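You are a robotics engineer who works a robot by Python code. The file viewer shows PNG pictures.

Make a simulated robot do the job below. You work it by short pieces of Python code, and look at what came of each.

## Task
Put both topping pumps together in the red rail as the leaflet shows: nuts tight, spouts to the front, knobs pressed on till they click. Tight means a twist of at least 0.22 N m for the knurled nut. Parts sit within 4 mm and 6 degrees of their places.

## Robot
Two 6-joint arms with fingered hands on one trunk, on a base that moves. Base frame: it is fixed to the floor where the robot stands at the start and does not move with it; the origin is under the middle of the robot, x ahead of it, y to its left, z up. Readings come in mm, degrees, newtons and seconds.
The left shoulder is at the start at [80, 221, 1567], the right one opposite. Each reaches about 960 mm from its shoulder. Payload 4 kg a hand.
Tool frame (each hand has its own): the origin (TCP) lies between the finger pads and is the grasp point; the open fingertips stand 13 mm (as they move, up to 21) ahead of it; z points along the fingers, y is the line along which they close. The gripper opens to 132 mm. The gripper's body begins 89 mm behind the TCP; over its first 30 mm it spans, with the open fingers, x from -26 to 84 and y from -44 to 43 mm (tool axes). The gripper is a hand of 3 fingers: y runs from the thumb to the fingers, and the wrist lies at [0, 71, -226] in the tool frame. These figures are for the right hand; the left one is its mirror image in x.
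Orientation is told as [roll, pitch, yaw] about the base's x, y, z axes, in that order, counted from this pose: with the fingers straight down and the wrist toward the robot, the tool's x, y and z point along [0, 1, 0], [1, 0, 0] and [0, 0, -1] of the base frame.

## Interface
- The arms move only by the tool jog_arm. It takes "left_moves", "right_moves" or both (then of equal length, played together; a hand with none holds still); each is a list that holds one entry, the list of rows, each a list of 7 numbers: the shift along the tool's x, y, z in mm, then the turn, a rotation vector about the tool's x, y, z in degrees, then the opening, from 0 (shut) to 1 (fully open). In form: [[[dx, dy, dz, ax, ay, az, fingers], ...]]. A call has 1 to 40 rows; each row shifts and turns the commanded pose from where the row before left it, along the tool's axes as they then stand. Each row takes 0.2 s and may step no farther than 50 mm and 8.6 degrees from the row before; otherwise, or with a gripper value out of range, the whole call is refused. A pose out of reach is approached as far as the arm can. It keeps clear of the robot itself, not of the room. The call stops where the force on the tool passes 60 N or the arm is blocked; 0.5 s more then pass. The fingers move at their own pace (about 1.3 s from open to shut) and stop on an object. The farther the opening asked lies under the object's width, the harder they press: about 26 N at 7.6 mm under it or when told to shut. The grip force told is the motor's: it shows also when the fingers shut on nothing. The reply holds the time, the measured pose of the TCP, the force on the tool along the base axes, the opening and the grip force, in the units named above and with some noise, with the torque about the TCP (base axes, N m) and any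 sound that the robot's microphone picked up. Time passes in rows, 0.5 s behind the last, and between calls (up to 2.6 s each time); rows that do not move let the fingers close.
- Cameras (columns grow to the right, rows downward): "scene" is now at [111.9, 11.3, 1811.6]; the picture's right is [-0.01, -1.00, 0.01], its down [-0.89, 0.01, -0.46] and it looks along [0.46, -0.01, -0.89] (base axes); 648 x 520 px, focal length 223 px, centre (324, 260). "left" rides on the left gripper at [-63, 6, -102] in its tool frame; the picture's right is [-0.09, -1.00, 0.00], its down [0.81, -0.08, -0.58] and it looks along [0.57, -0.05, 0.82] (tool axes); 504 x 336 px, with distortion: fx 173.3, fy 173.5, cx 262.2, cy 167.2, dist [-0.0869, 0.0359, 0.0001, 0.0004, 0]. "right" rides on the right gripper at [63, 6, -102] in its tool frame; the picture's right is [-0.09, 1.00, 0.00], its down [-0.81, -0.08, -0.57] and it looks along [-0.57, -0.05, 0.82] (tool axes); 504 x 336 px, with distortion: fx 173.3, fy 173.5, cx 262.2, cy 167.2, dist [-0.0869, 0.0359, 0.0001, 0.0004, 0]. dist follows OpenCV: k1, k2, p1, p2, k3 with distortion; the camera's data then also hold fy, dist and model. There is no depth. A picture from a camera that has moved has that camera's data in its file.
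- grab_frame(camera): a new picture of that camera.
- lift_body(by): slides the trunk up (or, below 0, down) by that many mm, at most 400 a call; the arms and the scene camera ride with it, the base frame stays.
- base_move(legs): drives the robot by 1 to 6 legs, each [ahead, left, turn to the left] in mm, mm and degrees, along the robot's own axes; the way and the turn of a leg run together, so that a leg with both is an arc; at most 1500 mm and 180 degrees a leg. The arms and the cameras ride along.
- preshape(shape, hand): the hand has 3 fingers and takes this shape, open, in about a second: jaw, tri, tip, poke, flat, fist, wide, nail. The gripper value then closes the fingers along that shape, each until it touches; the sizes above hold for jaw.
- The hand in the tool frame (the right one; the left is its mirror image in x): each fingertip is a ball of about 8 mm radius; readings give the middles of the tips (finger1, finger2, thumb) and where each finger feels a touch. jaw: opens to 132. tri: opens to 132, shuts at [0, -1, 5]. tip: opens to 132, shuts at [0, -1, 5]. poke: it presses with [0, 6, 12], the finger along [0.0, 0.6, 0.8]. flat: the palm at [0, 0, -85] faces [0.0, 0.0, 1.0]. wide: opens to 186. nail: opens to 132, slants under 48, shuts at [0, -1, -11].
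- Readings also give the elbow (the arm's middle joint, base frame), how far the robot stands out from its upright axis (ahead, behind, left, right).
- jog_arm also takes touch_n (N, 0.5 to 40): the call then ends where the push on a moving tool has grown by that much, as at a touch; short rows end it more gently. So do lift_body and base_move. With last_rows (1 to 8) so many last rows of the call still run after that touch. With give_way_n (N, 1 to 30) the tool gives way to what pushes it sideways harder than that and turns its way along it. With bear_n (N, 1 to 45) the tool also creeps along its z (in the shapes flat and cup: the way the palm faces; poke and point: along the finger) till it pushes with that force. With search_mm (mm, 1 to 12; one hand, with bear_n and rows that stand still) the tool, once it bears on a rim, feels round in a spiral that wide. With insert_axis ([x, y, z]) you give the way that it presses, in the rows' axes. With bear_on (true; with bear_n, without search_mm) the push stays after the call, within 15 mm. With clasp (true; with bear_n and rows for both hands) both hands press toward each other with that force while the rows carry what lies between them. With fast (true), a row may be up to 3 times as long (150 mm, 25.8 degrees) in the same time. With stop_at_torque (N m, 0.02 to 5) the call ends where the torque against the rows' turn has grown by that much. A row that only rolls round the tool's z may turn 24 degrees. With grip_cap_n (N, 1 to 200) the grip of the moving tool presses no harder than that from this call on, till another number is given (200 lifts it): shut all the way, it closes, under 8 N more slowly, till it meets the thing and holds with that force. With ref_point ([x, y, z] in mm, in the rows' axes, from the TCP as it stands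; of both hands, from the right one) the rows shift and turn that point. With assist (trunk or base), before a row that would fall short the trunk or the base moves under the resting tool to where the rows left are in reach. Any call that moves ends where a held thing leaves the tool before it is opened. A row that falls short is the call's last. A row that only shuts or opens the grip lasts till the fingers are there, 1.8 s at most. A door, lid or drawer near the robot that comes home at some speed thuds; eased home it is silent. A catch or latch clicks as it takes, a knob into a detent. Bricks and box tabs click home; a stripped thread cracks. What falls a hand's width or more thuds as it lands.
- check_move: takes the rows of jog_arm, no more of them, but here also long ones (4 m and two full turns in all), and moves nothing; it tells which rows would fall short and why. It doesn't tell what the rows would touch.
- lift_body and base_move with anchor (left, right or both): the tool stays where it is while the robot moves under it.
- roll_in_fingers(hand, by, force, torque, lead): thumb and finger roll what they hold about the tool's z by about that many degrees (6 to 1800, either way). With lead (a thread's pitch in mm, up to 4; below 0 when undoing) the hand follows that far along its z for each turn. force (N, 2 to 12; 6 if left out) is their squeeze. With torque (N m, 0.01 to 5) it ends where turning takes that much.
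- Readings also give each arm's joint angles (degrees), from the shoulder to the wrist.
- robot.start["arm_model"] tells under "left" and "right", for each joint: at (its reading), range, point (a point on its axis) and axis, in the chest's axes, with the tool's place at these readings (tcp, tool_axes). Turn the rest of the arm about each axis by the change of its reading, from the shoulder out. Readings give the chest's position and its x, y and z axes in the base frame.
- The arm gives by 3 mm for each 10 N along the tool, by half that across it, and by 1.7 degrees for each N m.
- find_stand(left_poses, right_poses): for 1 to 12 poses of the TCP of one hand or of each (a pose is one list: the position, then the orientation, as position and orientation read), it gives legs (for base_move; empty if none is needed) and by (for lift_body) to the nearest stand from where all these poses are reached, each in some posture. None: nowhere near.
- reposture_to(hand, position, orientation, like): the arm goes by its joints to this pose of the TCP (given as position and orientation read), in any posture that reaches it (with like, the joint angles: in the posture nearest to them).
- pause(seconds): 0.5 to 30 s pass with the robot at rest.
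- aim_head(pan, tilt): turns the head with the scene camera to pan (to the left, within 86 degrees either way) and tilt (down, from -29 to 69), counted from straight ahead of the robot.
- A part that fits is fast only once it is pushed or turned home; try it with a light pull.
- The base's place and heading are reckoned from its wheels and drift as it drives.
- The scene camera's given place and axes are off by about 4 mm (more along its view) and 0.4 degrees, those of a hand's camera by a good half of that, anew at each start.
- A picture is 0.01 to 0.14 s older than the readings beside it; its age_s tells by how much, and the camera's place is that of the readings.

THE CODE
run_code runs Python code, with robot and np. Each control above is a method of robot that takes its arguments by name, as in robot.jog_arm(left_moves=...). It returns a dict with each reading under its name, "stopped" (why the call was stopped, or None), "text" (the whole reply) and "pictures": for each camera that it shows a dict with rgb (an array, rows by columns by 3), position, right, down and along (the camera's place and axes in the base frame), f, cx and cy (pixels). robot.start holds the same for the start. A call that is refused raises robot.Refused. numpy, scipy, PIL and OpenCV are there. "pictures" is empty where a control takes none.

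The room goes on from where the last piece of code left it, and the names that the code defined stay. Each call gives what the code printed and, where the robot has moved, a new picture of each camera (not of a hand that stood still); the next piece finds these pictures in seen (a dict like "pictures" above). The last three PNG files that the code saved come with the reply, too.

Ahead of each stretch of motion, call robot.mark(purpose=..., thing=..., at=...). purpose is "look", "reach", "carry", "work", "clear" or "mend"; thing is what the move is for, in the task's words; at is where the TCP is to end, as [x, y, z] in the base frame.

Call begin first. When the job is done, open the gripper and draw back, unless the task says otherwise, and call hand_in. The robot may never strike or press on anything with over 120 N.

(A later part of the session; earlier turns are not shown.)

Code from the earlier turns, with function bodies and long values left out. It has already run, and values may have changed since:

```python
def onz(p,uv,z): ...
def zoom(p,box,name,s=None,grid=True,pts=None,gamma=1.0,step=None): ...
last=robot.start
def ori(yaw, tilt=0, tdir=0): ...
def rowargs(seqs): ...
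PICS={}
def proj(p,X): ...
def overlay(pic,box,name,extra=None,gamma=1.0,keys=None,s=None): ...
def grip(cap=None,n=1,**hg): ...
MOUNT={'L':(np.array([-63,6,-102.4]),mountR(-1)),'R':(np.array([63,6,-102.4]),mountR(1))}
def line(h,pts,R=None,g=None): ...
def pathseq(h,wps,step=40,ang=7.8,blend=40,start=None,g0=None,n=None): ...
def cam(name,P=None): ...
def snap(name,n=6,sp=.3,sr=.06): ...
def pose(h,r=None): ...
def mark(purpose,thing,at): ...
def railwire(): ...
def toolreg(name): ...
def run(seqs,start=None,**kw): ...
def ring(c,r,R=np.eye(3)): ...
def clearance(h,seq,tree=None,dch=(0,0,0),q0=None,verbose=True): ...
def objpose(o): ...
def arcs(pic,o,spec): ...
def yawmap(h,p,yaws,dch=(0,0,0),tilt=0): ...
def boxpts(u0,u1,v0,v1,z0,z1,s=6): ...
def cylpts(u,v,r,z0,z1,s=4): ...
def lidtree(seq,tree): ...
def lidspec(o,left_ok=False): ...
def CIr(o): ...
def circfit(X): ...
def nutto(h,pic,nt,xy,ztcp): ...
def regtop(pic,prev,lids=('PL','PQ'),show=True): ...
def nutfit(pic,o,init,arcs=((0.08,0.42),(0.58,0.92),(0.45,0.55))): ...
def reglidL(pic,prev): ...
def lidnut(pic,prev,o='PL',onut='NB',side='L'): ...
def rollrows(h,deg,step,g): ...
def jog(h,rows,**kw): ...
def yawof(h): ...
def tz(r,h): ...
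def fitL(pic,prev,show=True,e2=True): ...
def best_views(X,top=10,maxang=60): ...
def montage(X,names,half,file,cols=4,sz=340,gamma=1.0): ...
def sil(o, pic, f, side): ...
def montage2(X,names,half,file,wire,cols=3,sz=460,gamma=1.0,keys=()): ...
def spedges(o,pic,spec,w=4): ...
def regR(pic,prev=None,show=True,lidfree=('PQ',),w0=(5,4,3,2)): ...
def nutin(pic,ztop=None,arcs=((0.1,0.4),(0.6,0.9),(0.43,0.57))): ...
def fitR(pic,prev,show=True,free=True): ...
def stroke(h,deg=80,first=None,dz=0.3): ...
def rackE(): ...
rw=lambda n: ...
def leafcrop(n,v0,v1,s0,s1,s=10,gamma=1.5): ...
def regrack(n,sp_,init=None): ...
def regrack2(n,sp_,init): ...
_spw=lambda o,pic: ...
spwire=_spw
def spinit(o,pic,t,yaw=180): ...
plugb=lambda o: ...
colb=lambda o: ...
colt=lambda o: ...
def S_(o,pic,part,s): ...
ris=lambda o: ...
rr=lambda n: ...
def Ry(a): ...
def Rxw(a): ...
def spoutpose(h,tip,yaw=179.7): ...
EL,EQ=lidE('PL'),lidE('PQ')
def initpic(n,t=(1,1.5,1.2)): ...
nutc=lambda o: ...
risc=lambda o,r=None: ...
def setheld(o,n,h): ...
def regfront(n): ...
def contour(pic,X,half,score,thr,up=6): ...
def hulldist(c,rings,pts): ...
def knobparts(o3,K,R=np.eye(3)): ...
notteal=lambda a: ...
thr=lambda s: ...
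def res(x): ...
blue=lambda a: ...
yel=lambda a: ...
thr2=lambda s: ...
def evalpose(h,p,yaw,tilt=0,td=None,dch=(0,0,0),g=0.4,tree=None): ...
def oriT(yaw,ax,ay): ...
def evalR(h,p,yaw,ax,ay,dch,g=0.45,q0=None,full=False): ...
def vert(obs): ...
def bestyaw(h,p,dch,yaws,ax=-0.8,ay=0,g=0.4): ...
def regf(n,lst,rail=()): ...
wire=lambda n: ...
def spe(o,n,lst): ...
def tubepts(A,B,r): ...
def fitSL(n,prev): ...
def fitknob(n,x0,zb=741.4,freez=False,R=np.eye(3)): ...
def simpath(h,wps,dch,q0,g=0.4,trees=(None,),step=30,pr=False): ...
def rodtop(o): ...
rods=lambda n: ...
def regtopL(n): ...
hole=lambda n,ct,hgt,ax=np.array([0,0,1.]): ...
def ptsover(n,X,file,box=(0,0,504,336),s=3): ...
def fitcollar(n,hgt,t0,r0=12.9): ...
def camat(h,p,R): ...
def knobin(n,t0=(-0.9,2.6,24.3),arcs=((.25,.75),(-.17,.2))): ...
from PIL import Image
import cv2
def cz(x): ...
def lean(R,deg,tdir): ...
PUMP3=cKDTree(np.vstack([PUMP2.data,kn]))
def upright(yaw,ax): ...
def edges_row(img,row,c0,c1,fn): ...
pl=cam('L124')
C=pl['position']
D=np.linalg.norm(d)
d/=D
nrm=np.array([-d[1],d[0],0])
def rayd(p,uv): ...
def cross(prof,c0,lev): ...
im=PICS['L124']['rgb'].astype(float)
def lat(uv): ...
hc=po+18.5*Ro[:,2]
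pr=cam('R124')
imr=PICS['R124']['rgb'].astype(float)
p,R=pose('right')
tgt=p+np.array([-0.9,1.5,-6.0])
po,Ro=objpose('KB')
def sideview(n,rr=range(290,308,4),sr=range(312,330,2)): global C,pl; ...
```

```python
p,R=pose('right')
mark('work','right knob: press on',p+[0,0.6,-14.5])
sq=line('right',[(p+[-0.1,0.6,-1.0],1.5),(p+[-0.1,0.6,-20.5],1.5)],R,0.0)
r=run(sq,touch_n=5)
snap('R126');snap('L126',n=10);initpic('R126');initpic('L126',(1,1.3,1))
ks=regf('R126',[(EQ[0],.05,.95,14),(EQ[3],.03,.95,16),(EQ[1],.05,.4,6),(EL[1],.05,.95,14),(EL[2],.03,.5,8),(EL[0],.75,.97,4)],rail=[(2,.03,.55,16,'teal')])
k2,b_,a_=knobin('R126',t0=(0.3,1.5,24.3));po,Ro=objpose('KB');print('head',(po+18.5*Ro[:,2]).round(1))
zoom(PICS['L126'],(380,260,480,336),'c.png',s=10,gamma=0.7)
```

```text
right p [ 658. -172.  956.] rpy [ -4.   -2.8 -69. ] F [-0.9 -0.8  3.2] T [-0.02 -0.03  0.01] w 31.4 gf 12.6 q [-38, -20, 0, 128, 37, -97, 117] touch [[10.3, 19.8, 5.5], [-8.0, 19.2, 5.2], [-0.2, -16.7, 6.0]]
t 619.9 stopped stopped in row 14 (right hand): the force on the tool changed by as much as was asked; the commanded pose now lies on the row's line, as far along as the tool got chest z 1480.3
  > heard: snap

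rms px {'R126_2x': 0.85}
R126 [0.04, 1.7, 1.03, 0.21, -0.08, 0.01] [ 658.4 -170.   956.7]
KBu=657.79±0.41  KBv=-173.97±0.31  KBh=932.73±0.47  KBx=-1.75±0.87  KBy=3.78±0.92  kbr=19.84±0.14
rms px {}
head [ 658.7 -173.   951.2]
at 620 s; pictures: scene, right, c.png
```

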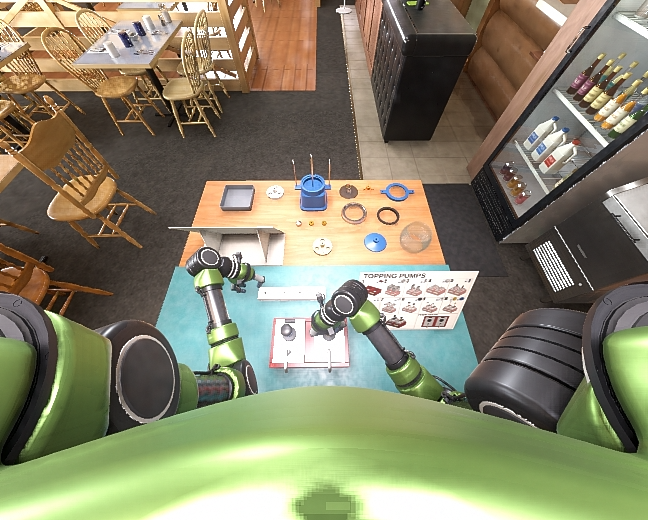

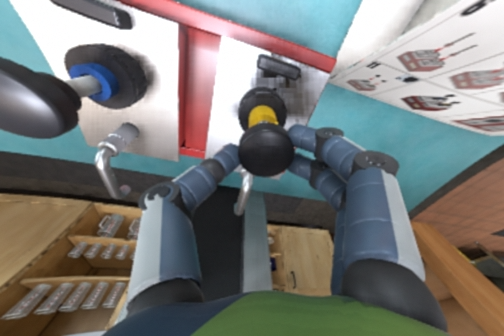

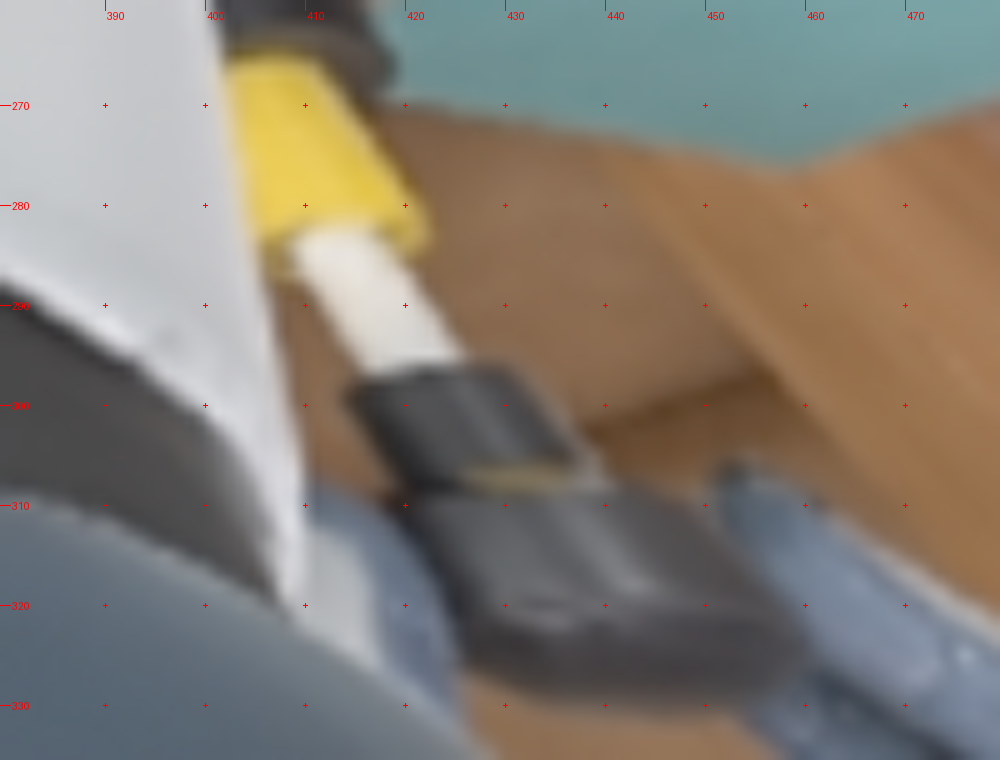

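```python
p,R=pose('right');q0=last['right_joint angles']
for P_,Rn in [((740,-125,1060),ori(-88)),((750,-120,1070),ori(-90)),((760,-120,1060),ori(-85)),((720,-120,1075),ori(-90)),((770,-115,1050),ori(-90))]:
    w=[(p,R,0.48),((658.5,-172,1000),R,None),(P_,Rn,0.48)]
    print(P_,simpath('right',w,(0,0,0),q0,g=0.48,trees=(None,PUMP3)))
    M=MOUNT['R'];Cc=np.array(P_)+Rn@M[0]
    pc=dict(cam('R126'));Rc=Rn@M[1]
    pr0,Rr0=toolreg('R126');Dm=Rn@Rr0.T
    for k in ('right','down','along'): pc[k]=Dm@pc[k]
    pc['position']=np.array(P_)+Dm@(pc['position']-pr0)
    print('   ',proj(pc,np.array([[660,-31,950],[660,-174,950],[535,-30,922],[535,-172,922],[730,42,834],[730,-247,834]])).round().tolist())
```

```text
(740, -125, 1060) (array([ 11., 128., 135.,  30.]), array([1, 0, 0, 0]), [-37, -2, 0, 130, 33, -101, 139])
    [[203.0, 166.0], [298.0, 162.0], [222.0, 208.0], [291.0, 206.0], [175.0, 103.0], [329.0, 93.0]]
(750, -120, 1070) (array([ 11., 128., 135.,  31.]), array([1, 0, 0, 0]), [-36, 0, 0, 130, 32, -102, 141])
    [[212.0, 169.0], [302.0, 162.0], [230.0, 209.0], [296.0, 204.0], [182.0, 109.0], [330.0, 95.0]]
(760, -120, 1060) (array([ 10., 127., 135.,  31.]), array([2, 6, 0, 0]), [-35, 1, 0, 127, 35, -103, 136])
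    [[206.0, 174.0], [297.0, 174.0], [220.0, 213.0], [287.0, 213.0], [178.0, 109.0], [329.0, 108.0]]
(720, -120, 1075) (array([ 11., 128., 135.,  30.]), array([1, 0, 0, 0]), [-40, -3, 0, 134, 30, -102, 144])
    [[208.0, 151.0], [302.0, 143.0], [227.0, 197.0], [296.0, 192.0], [178.0, 93.0], [331.0, 77.0]]
(770, -115, 1050) (array([ 11., 125., 132.,  31.]), array([1, 6, 5, 0]), [-35, 1, 0, 125, 32, -99, 138])
    [[215.0, 186.0], [307.0, 180.0], [233.0, 222.0], [300.0, 218.0], [184.0, 122.0], [335.0, 108.0]]
at 620 s; pictures: none, as the robot has not moved
```

```python
mark('clear','right knob',(745,-125,1068))
grip(right=0.48)
p,R=pose('right')
w=[(p+[0,0,45],R,0.48),((745,-125,1068),ori(-88),0.95)]
sq={'right':pathseq('right',w,step=30,blend=20,g0=0.48)}
print(clearance('right',sq['right']),clearance('right',sq['right'],PUMP3));print(robot.check_move(**rowargs(sq))['text'])
r=run(sq)
snap('R127',n=10);snap('S127',n=10);snap('L127',n=10)
zoom(PICS['R127'],(140,60,380,250),'a.png',s=6,gamma=0.8)
zoom(PICS['S127'],(250,260,490,390),'b.png',s=6)
zoom(PICS['L127'],(250,150,504,336),'c.png',s=5,gamma=0.7)
```

```text
right p [ 658.2 -172.5  955.7] rpy [ -4.   -2.7 -69. ] F [-0.1 -0.4  1.2] T [-0.02  0.01  0.01] w 62.7 gf 0.1 q [-38, -20, 0, 128, 37, -97, 117] touch None
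t 621.4 stopped None chest z 1480.3
right tips [[11.7, 39.4, 4.7], [-12.3, 39.3, 5.2], [-0.4, -41.3, 4.9]]
right leaflet clearance (126.8, [759.0, -195.0, 1063.0], np.float64(9.0)) at row 6 margin 10.4
right leaflet clearance (30.9, [683.0, -206.0, 969.0], np.float64(9.0)) at row 0 margin 10.4
(126.8, np.float64(10.448656884456327)) (30.9, np.float64(10.448656884456327))
every row is in reach
right fingertips at the last pose, as now bent (base frame): [[774.0, 58.0, 1063.0], [751.0, 51.0, 1063.0], [738.0, 131.0, 1064.0]]
right p [ 745.6 -124.2 1067.9] rpy [  0.2  -0.1 -88.1] F [ 0.5 -0.1 -0.3] T [ 0.04 -0.03  0.05] w 126.2 gf 0.0 q [-36, -3, 0, 133, 32, -102, 140] touch None
t 623.3 stopped None chest z 1480.3
at 623 s; pictures: scene, right, a.png, b.png, c.png
```

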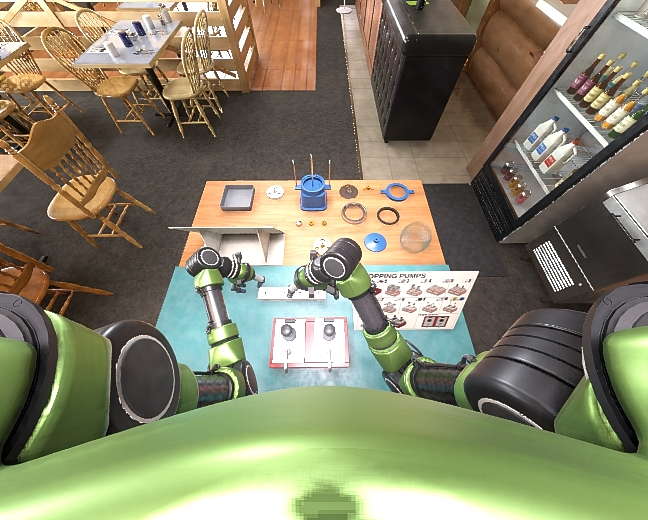

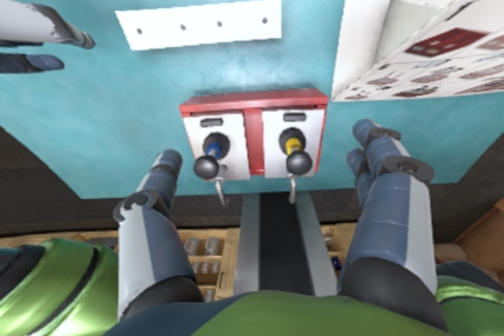

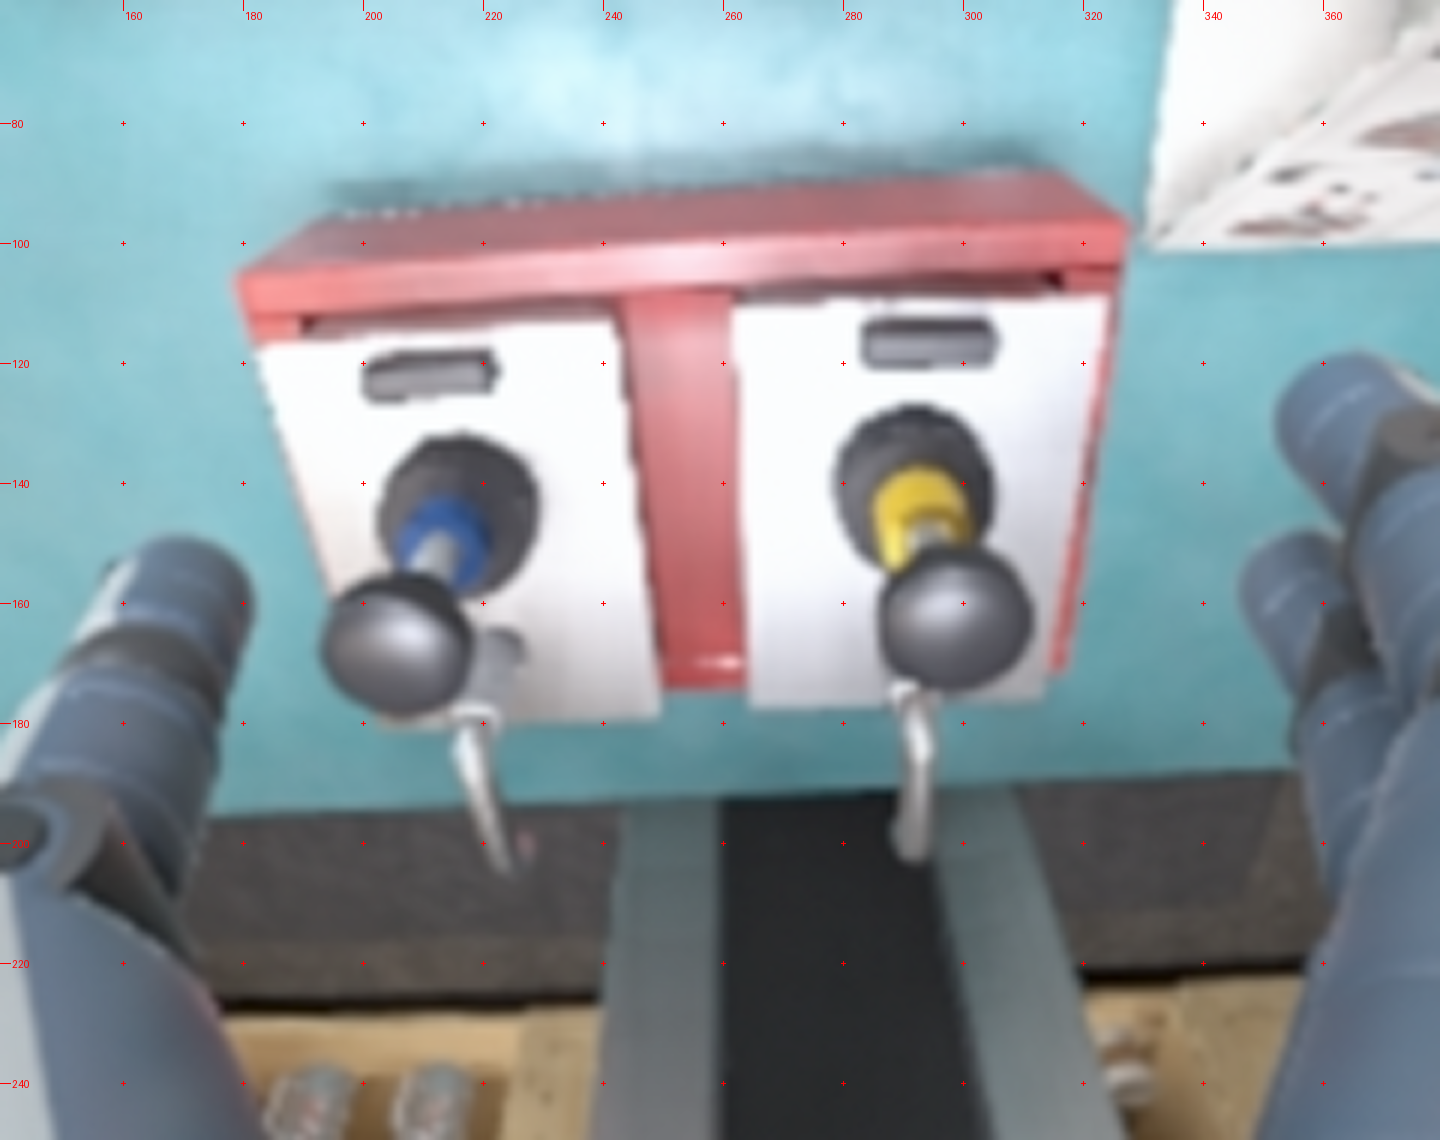

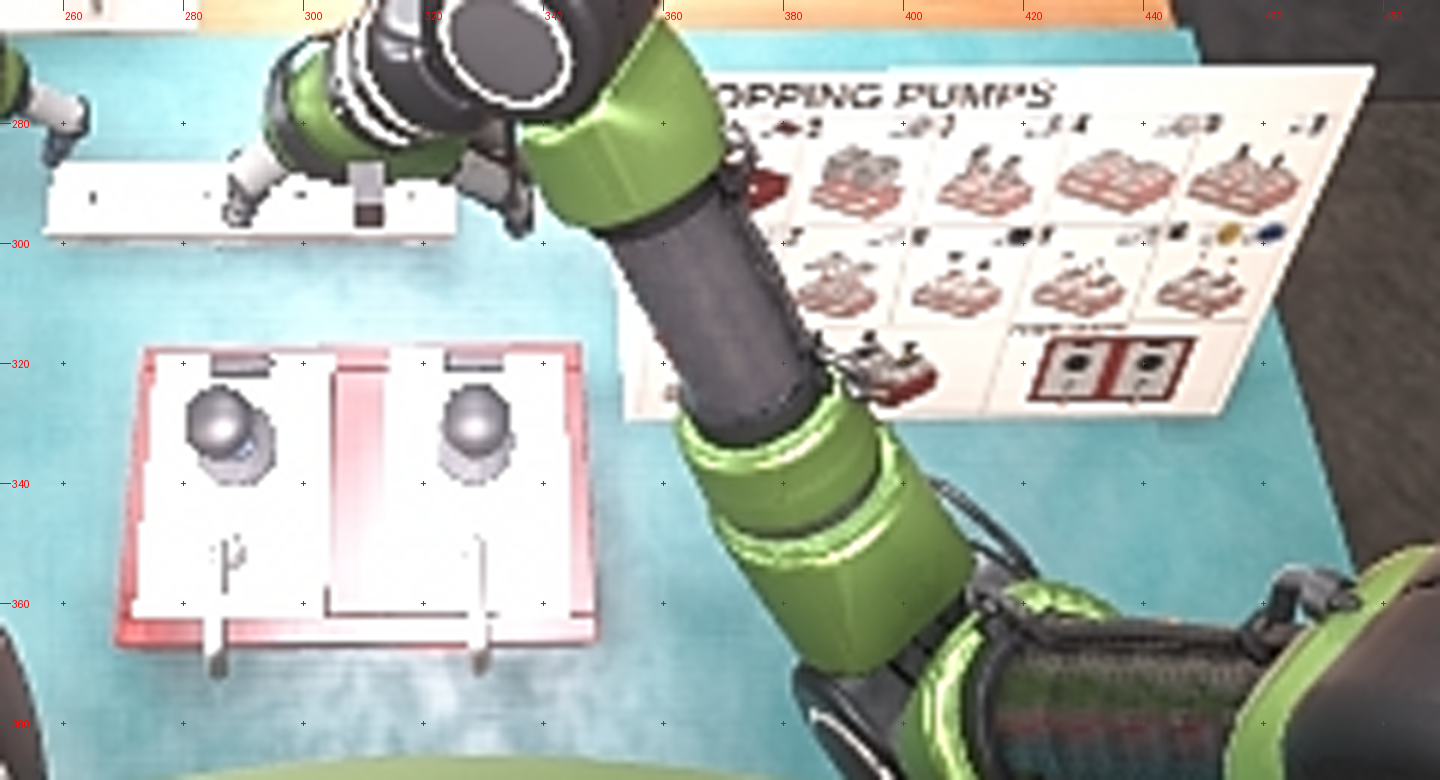

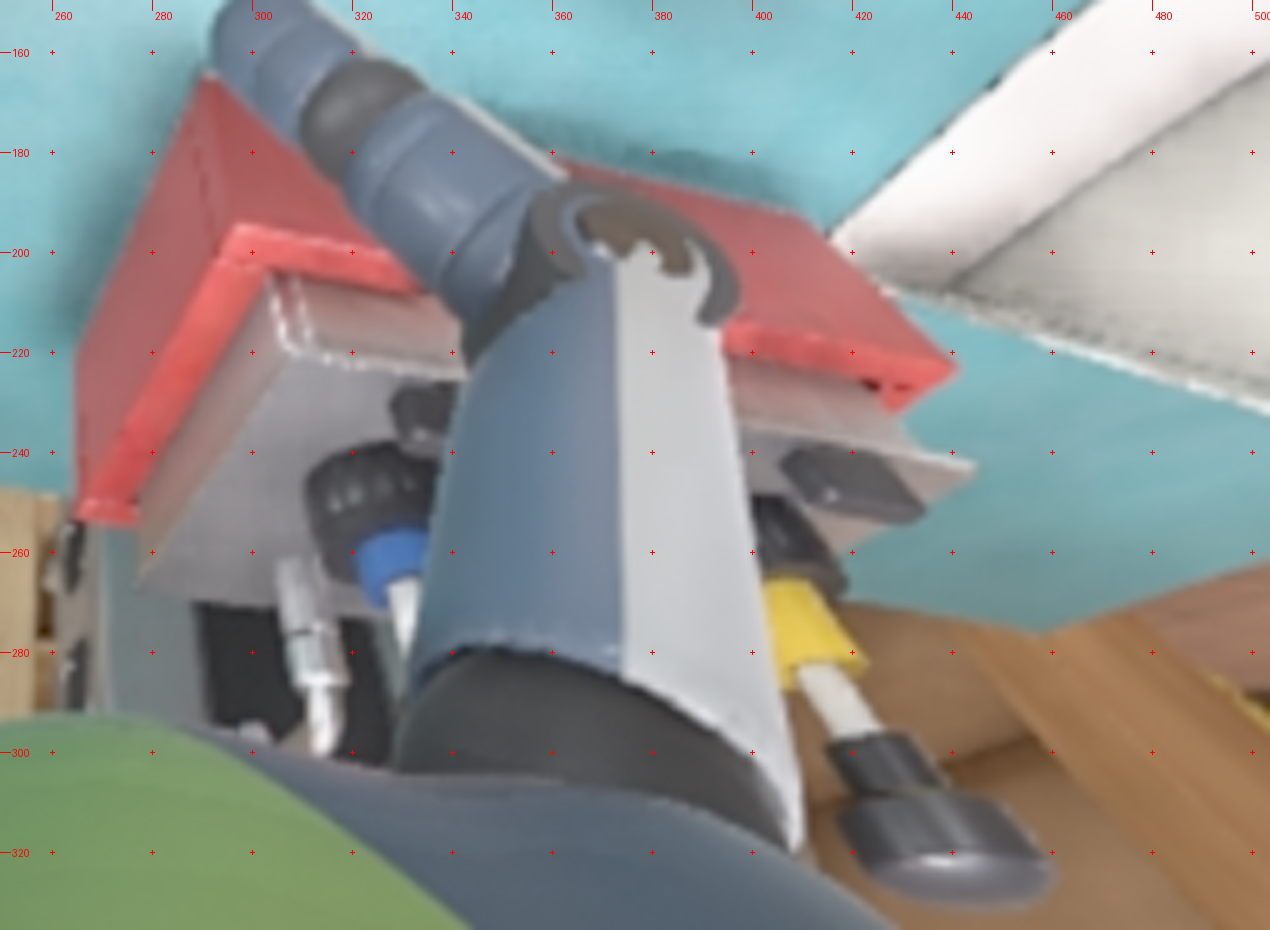

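```python
initpic('R127')
ks=regf('R127',[(EQ[0],.05,.95,14),(EQ[3],.05,.95,14),(EQ[1],.05,.6,8),(EQ[2],.65,.95,5),(EL[0],.05,.95,14),(EL[1],.05,.95,14),(EL[3],.5,.95,6),(EL[2],.05,.35,5)],rail=[])
kw=lambda c,z0:[ring((*c,z0+z),19.9) for z in (13.5,23.5)]
ex=railwire() if callable(railwire) else railwire
ex=list(ex)+kw((660.4,-30.8),933.5)+kw((660.0,-173.2),933.5)
try:
    ex+=list(spwire('SL','R127'))+list(spwire('SR','R127'))
except Exception as e: print(e)
overlay('R127',(165,80,340,225),'a.png',gamma=0.8,extra=ex)
```

```text
rms px {}
R127 [-1.1, 0.98, 0.46, -0.05, -0.1, 0.09] [ 744.4 -123.  1068.5]
at 623 s; pictures: a.png
```

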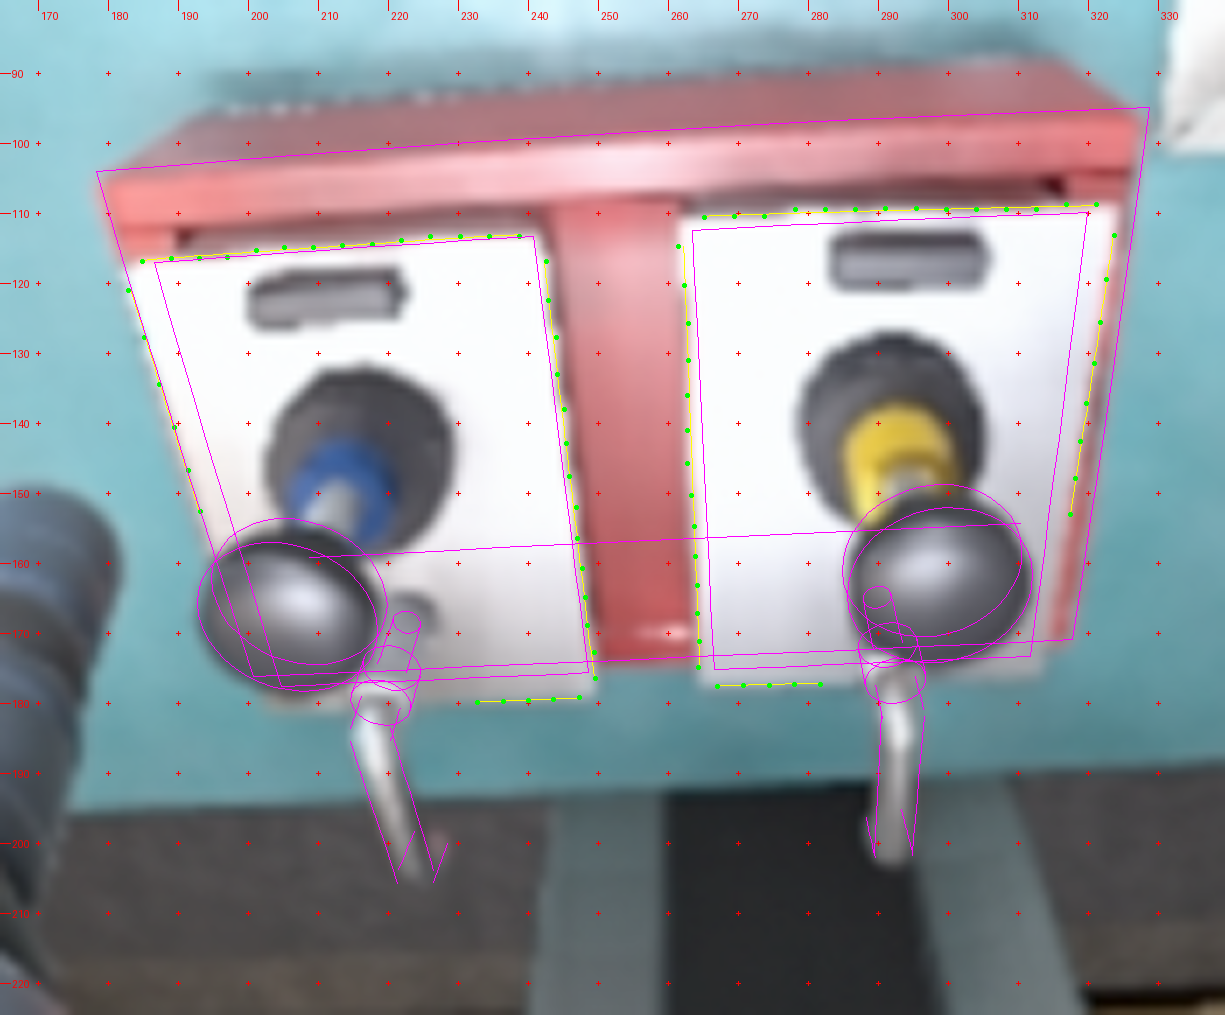

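```python
print([k for k in PICS][:200])
zoom(PICS['R124'],(330,0,504,140),'a.png',s=8)
a=PICS['S116']['rgb'];b=PICS['S127']['rgb']
bx=(150,140,500,400)
Image.fromarray(np.vstack([cv2.resize(x[bx[1]:bx[3],bx[0]:bx[2]],None,fx=2.6,fy=2.6,interpolation=cv2.INTER_CUBIC) for x in (robot.start['pictures']['scene']['rgb'],b)])).save('b.png')
import os;print([f for f in os.listdir('.') if f.endswith('.png')])
```

```text
['S0', 'S1', 'S2', 'R1', 'R2', 'R3', 'L2', 'R4', 'R5', 'L5', 'S5', 'L6', 'R6', 'L7', 'R7', 'L8', 'R8', 'L9', 'R10', 'L10', 'R11', 'L11', 'S11', 'R12', 'L12', 'R13', 'L13', 'S13', 'R14', 'L14', 'S14', 'R15', 'L15', 'R16', 'L16', 'S16', 'R17', 'L17', 'L18', 'S18', 'R18', 'L19', 'S19', 'R20', 'L20', 'S20', 'R21', 'L22', 'R22', 'S22', 'L23', 'R23', 'S23', 'L24', 'R24', 'L25', 'R25', 'L26', 'R26', 'L27', 'L28', 'L29', 'L30', 'L31', 'L32', 'R33', 'L33', 'R34', 'R35', 'R36', 'L36', 'R37', 'L37', 'R38', 'L38', 'R39', 'L39', 'R40', 'R41', 'L41', 'R42', 'L42', 'L43', 'R43', 'S43', 'L44', 'L45', 'R45', 'S45', 'L46', 'R46', 'R47', 'L47', 'L48', 'R48', 'L49', 'L50', 'L51', 'L52', 'L53', 'L54', 'R54', 'S54', 'L55', 'R55', 'L56', 'R56', 'S56', 'L57', 'R57', 'S57', 'L58', 'L59', 'L60', 'R60', 'S60', 'L61', 'L62', 'L63', 'S63', 'R64', 'L64', 'L65', 'R65', 'S65', 'L66', 'R66', 'R67', 'R68', 'L68', 'L69', 'R69', 'S69', 'L70', 'R70', 'L71', 'L72', 'L73', 'L74', 'L75', 'L76', 'L77', 'S78', 'L78', 'R78', 'L79', 'R79', 'L80', 'R80', 'S80', 'R81', 'R82', 'R83', 'R84', 'R85', 'R86', 'R87', 'R88', 'L88', 'L89', 'R89', 'R90', 'L91', 'R91', 'L92', 'R92', 'S92', 'L93', 'R93', 'L94', 'R94', 'L95', 'R95', 'L96', 'R96', 'R97', 'L97', 'R98', 'L98', 'S98', 'L99', 'R99', 'L100', 'R100', 'R101', 'S102', 'L102', 'R102', 'S103', 'L103', 'R103', 'L104', 'L105', 'L106', 'R106', 'L107', 'L108', 'L109',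 'L110', 'L111']
['a.png', 'c.png', 'blue.png', 'yellow.png', 'b.png']
at 623 s; pictures: a.png, b.png
```

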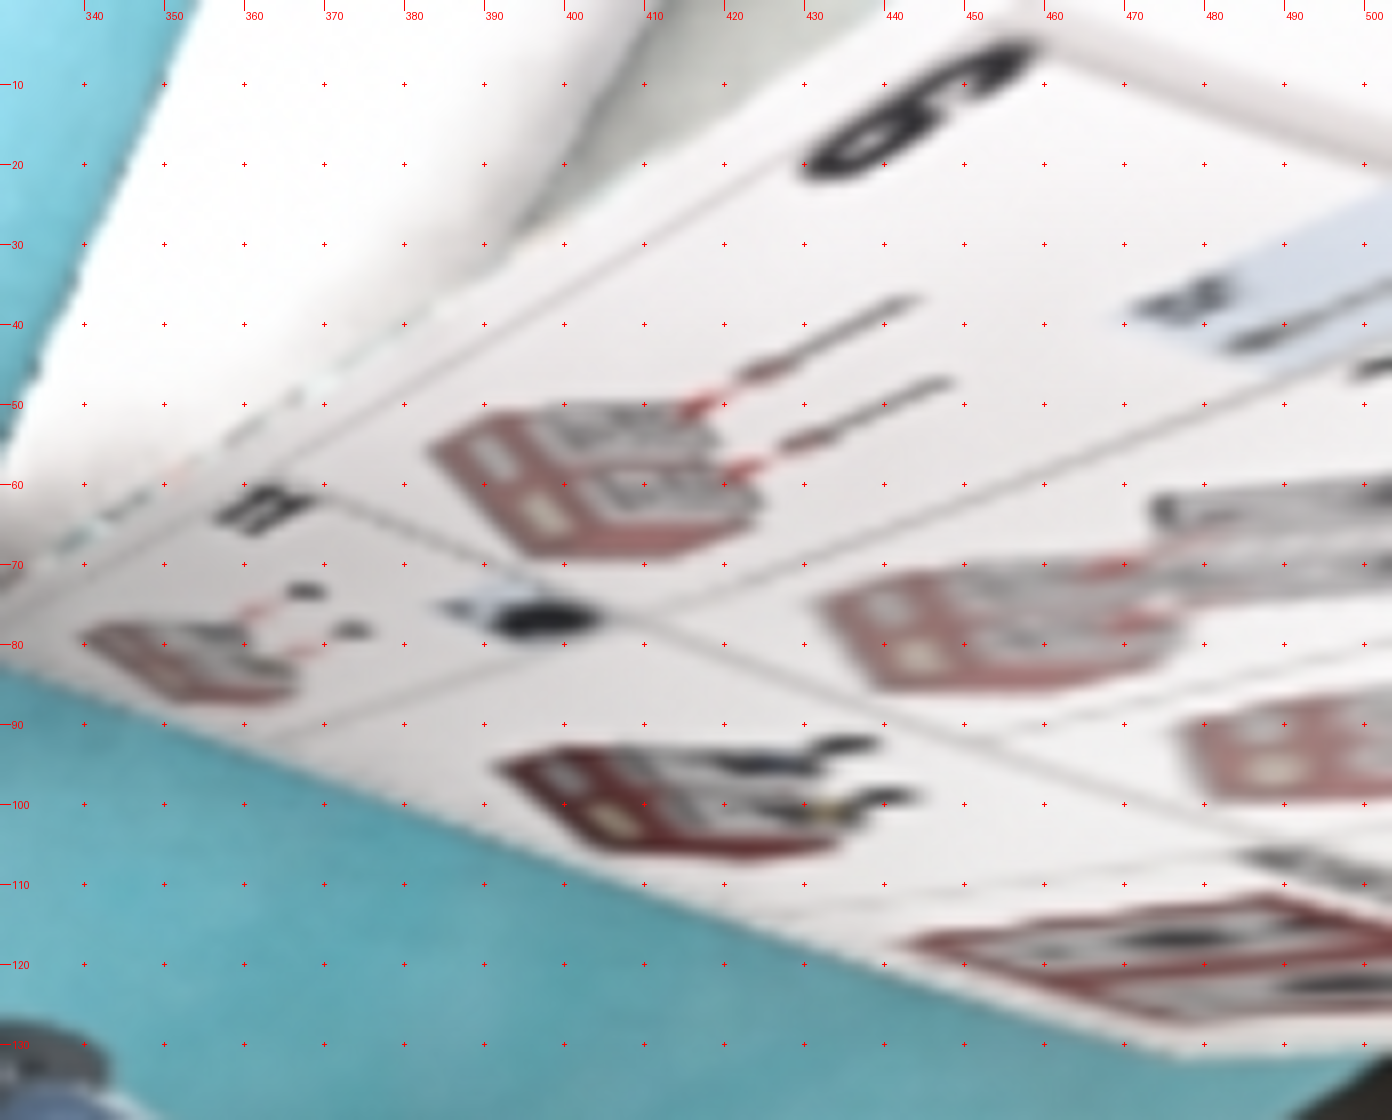

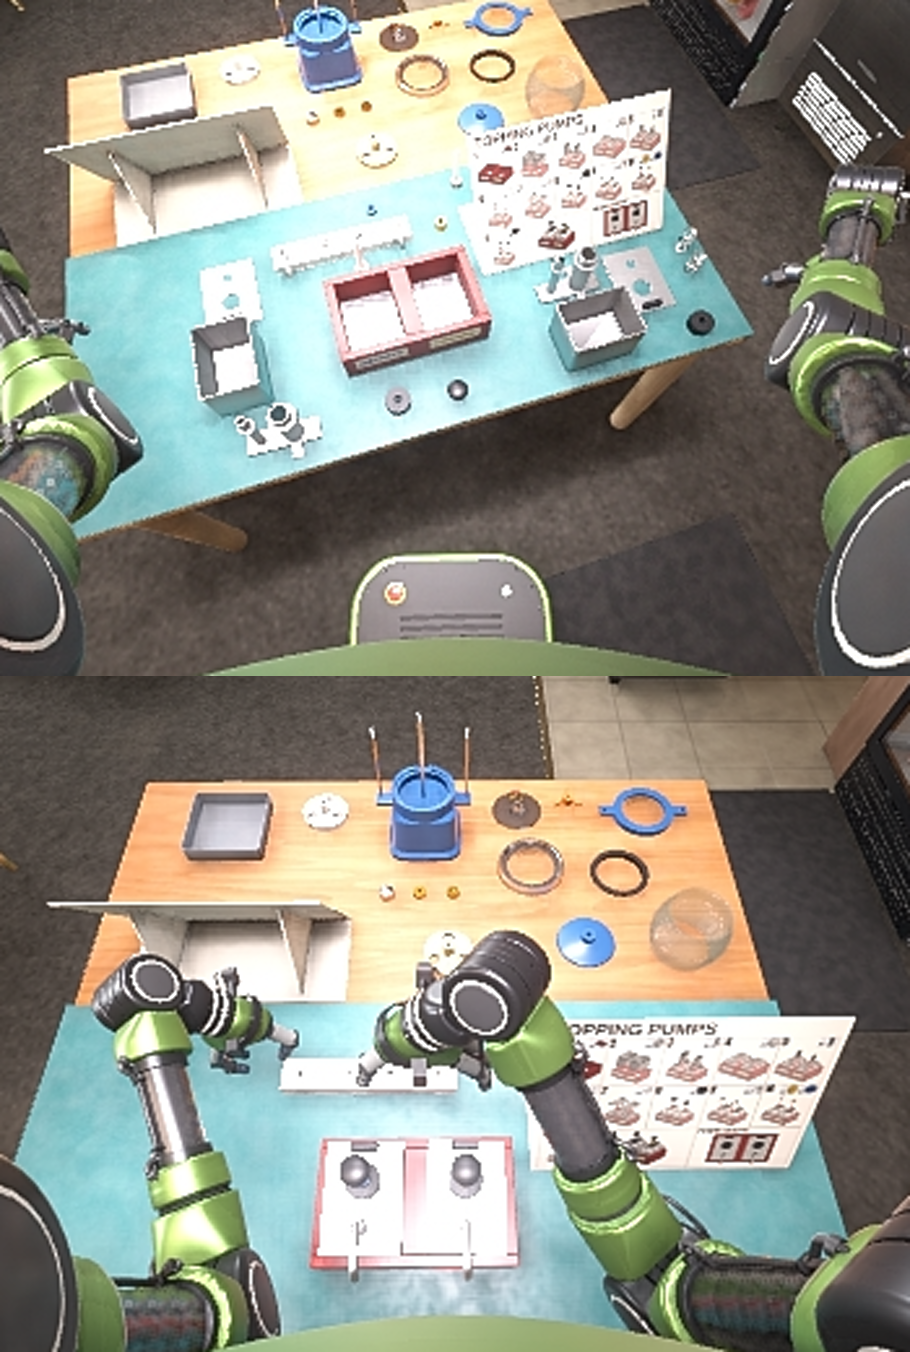

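Request:
hand_in()

```text
Handed in.
```

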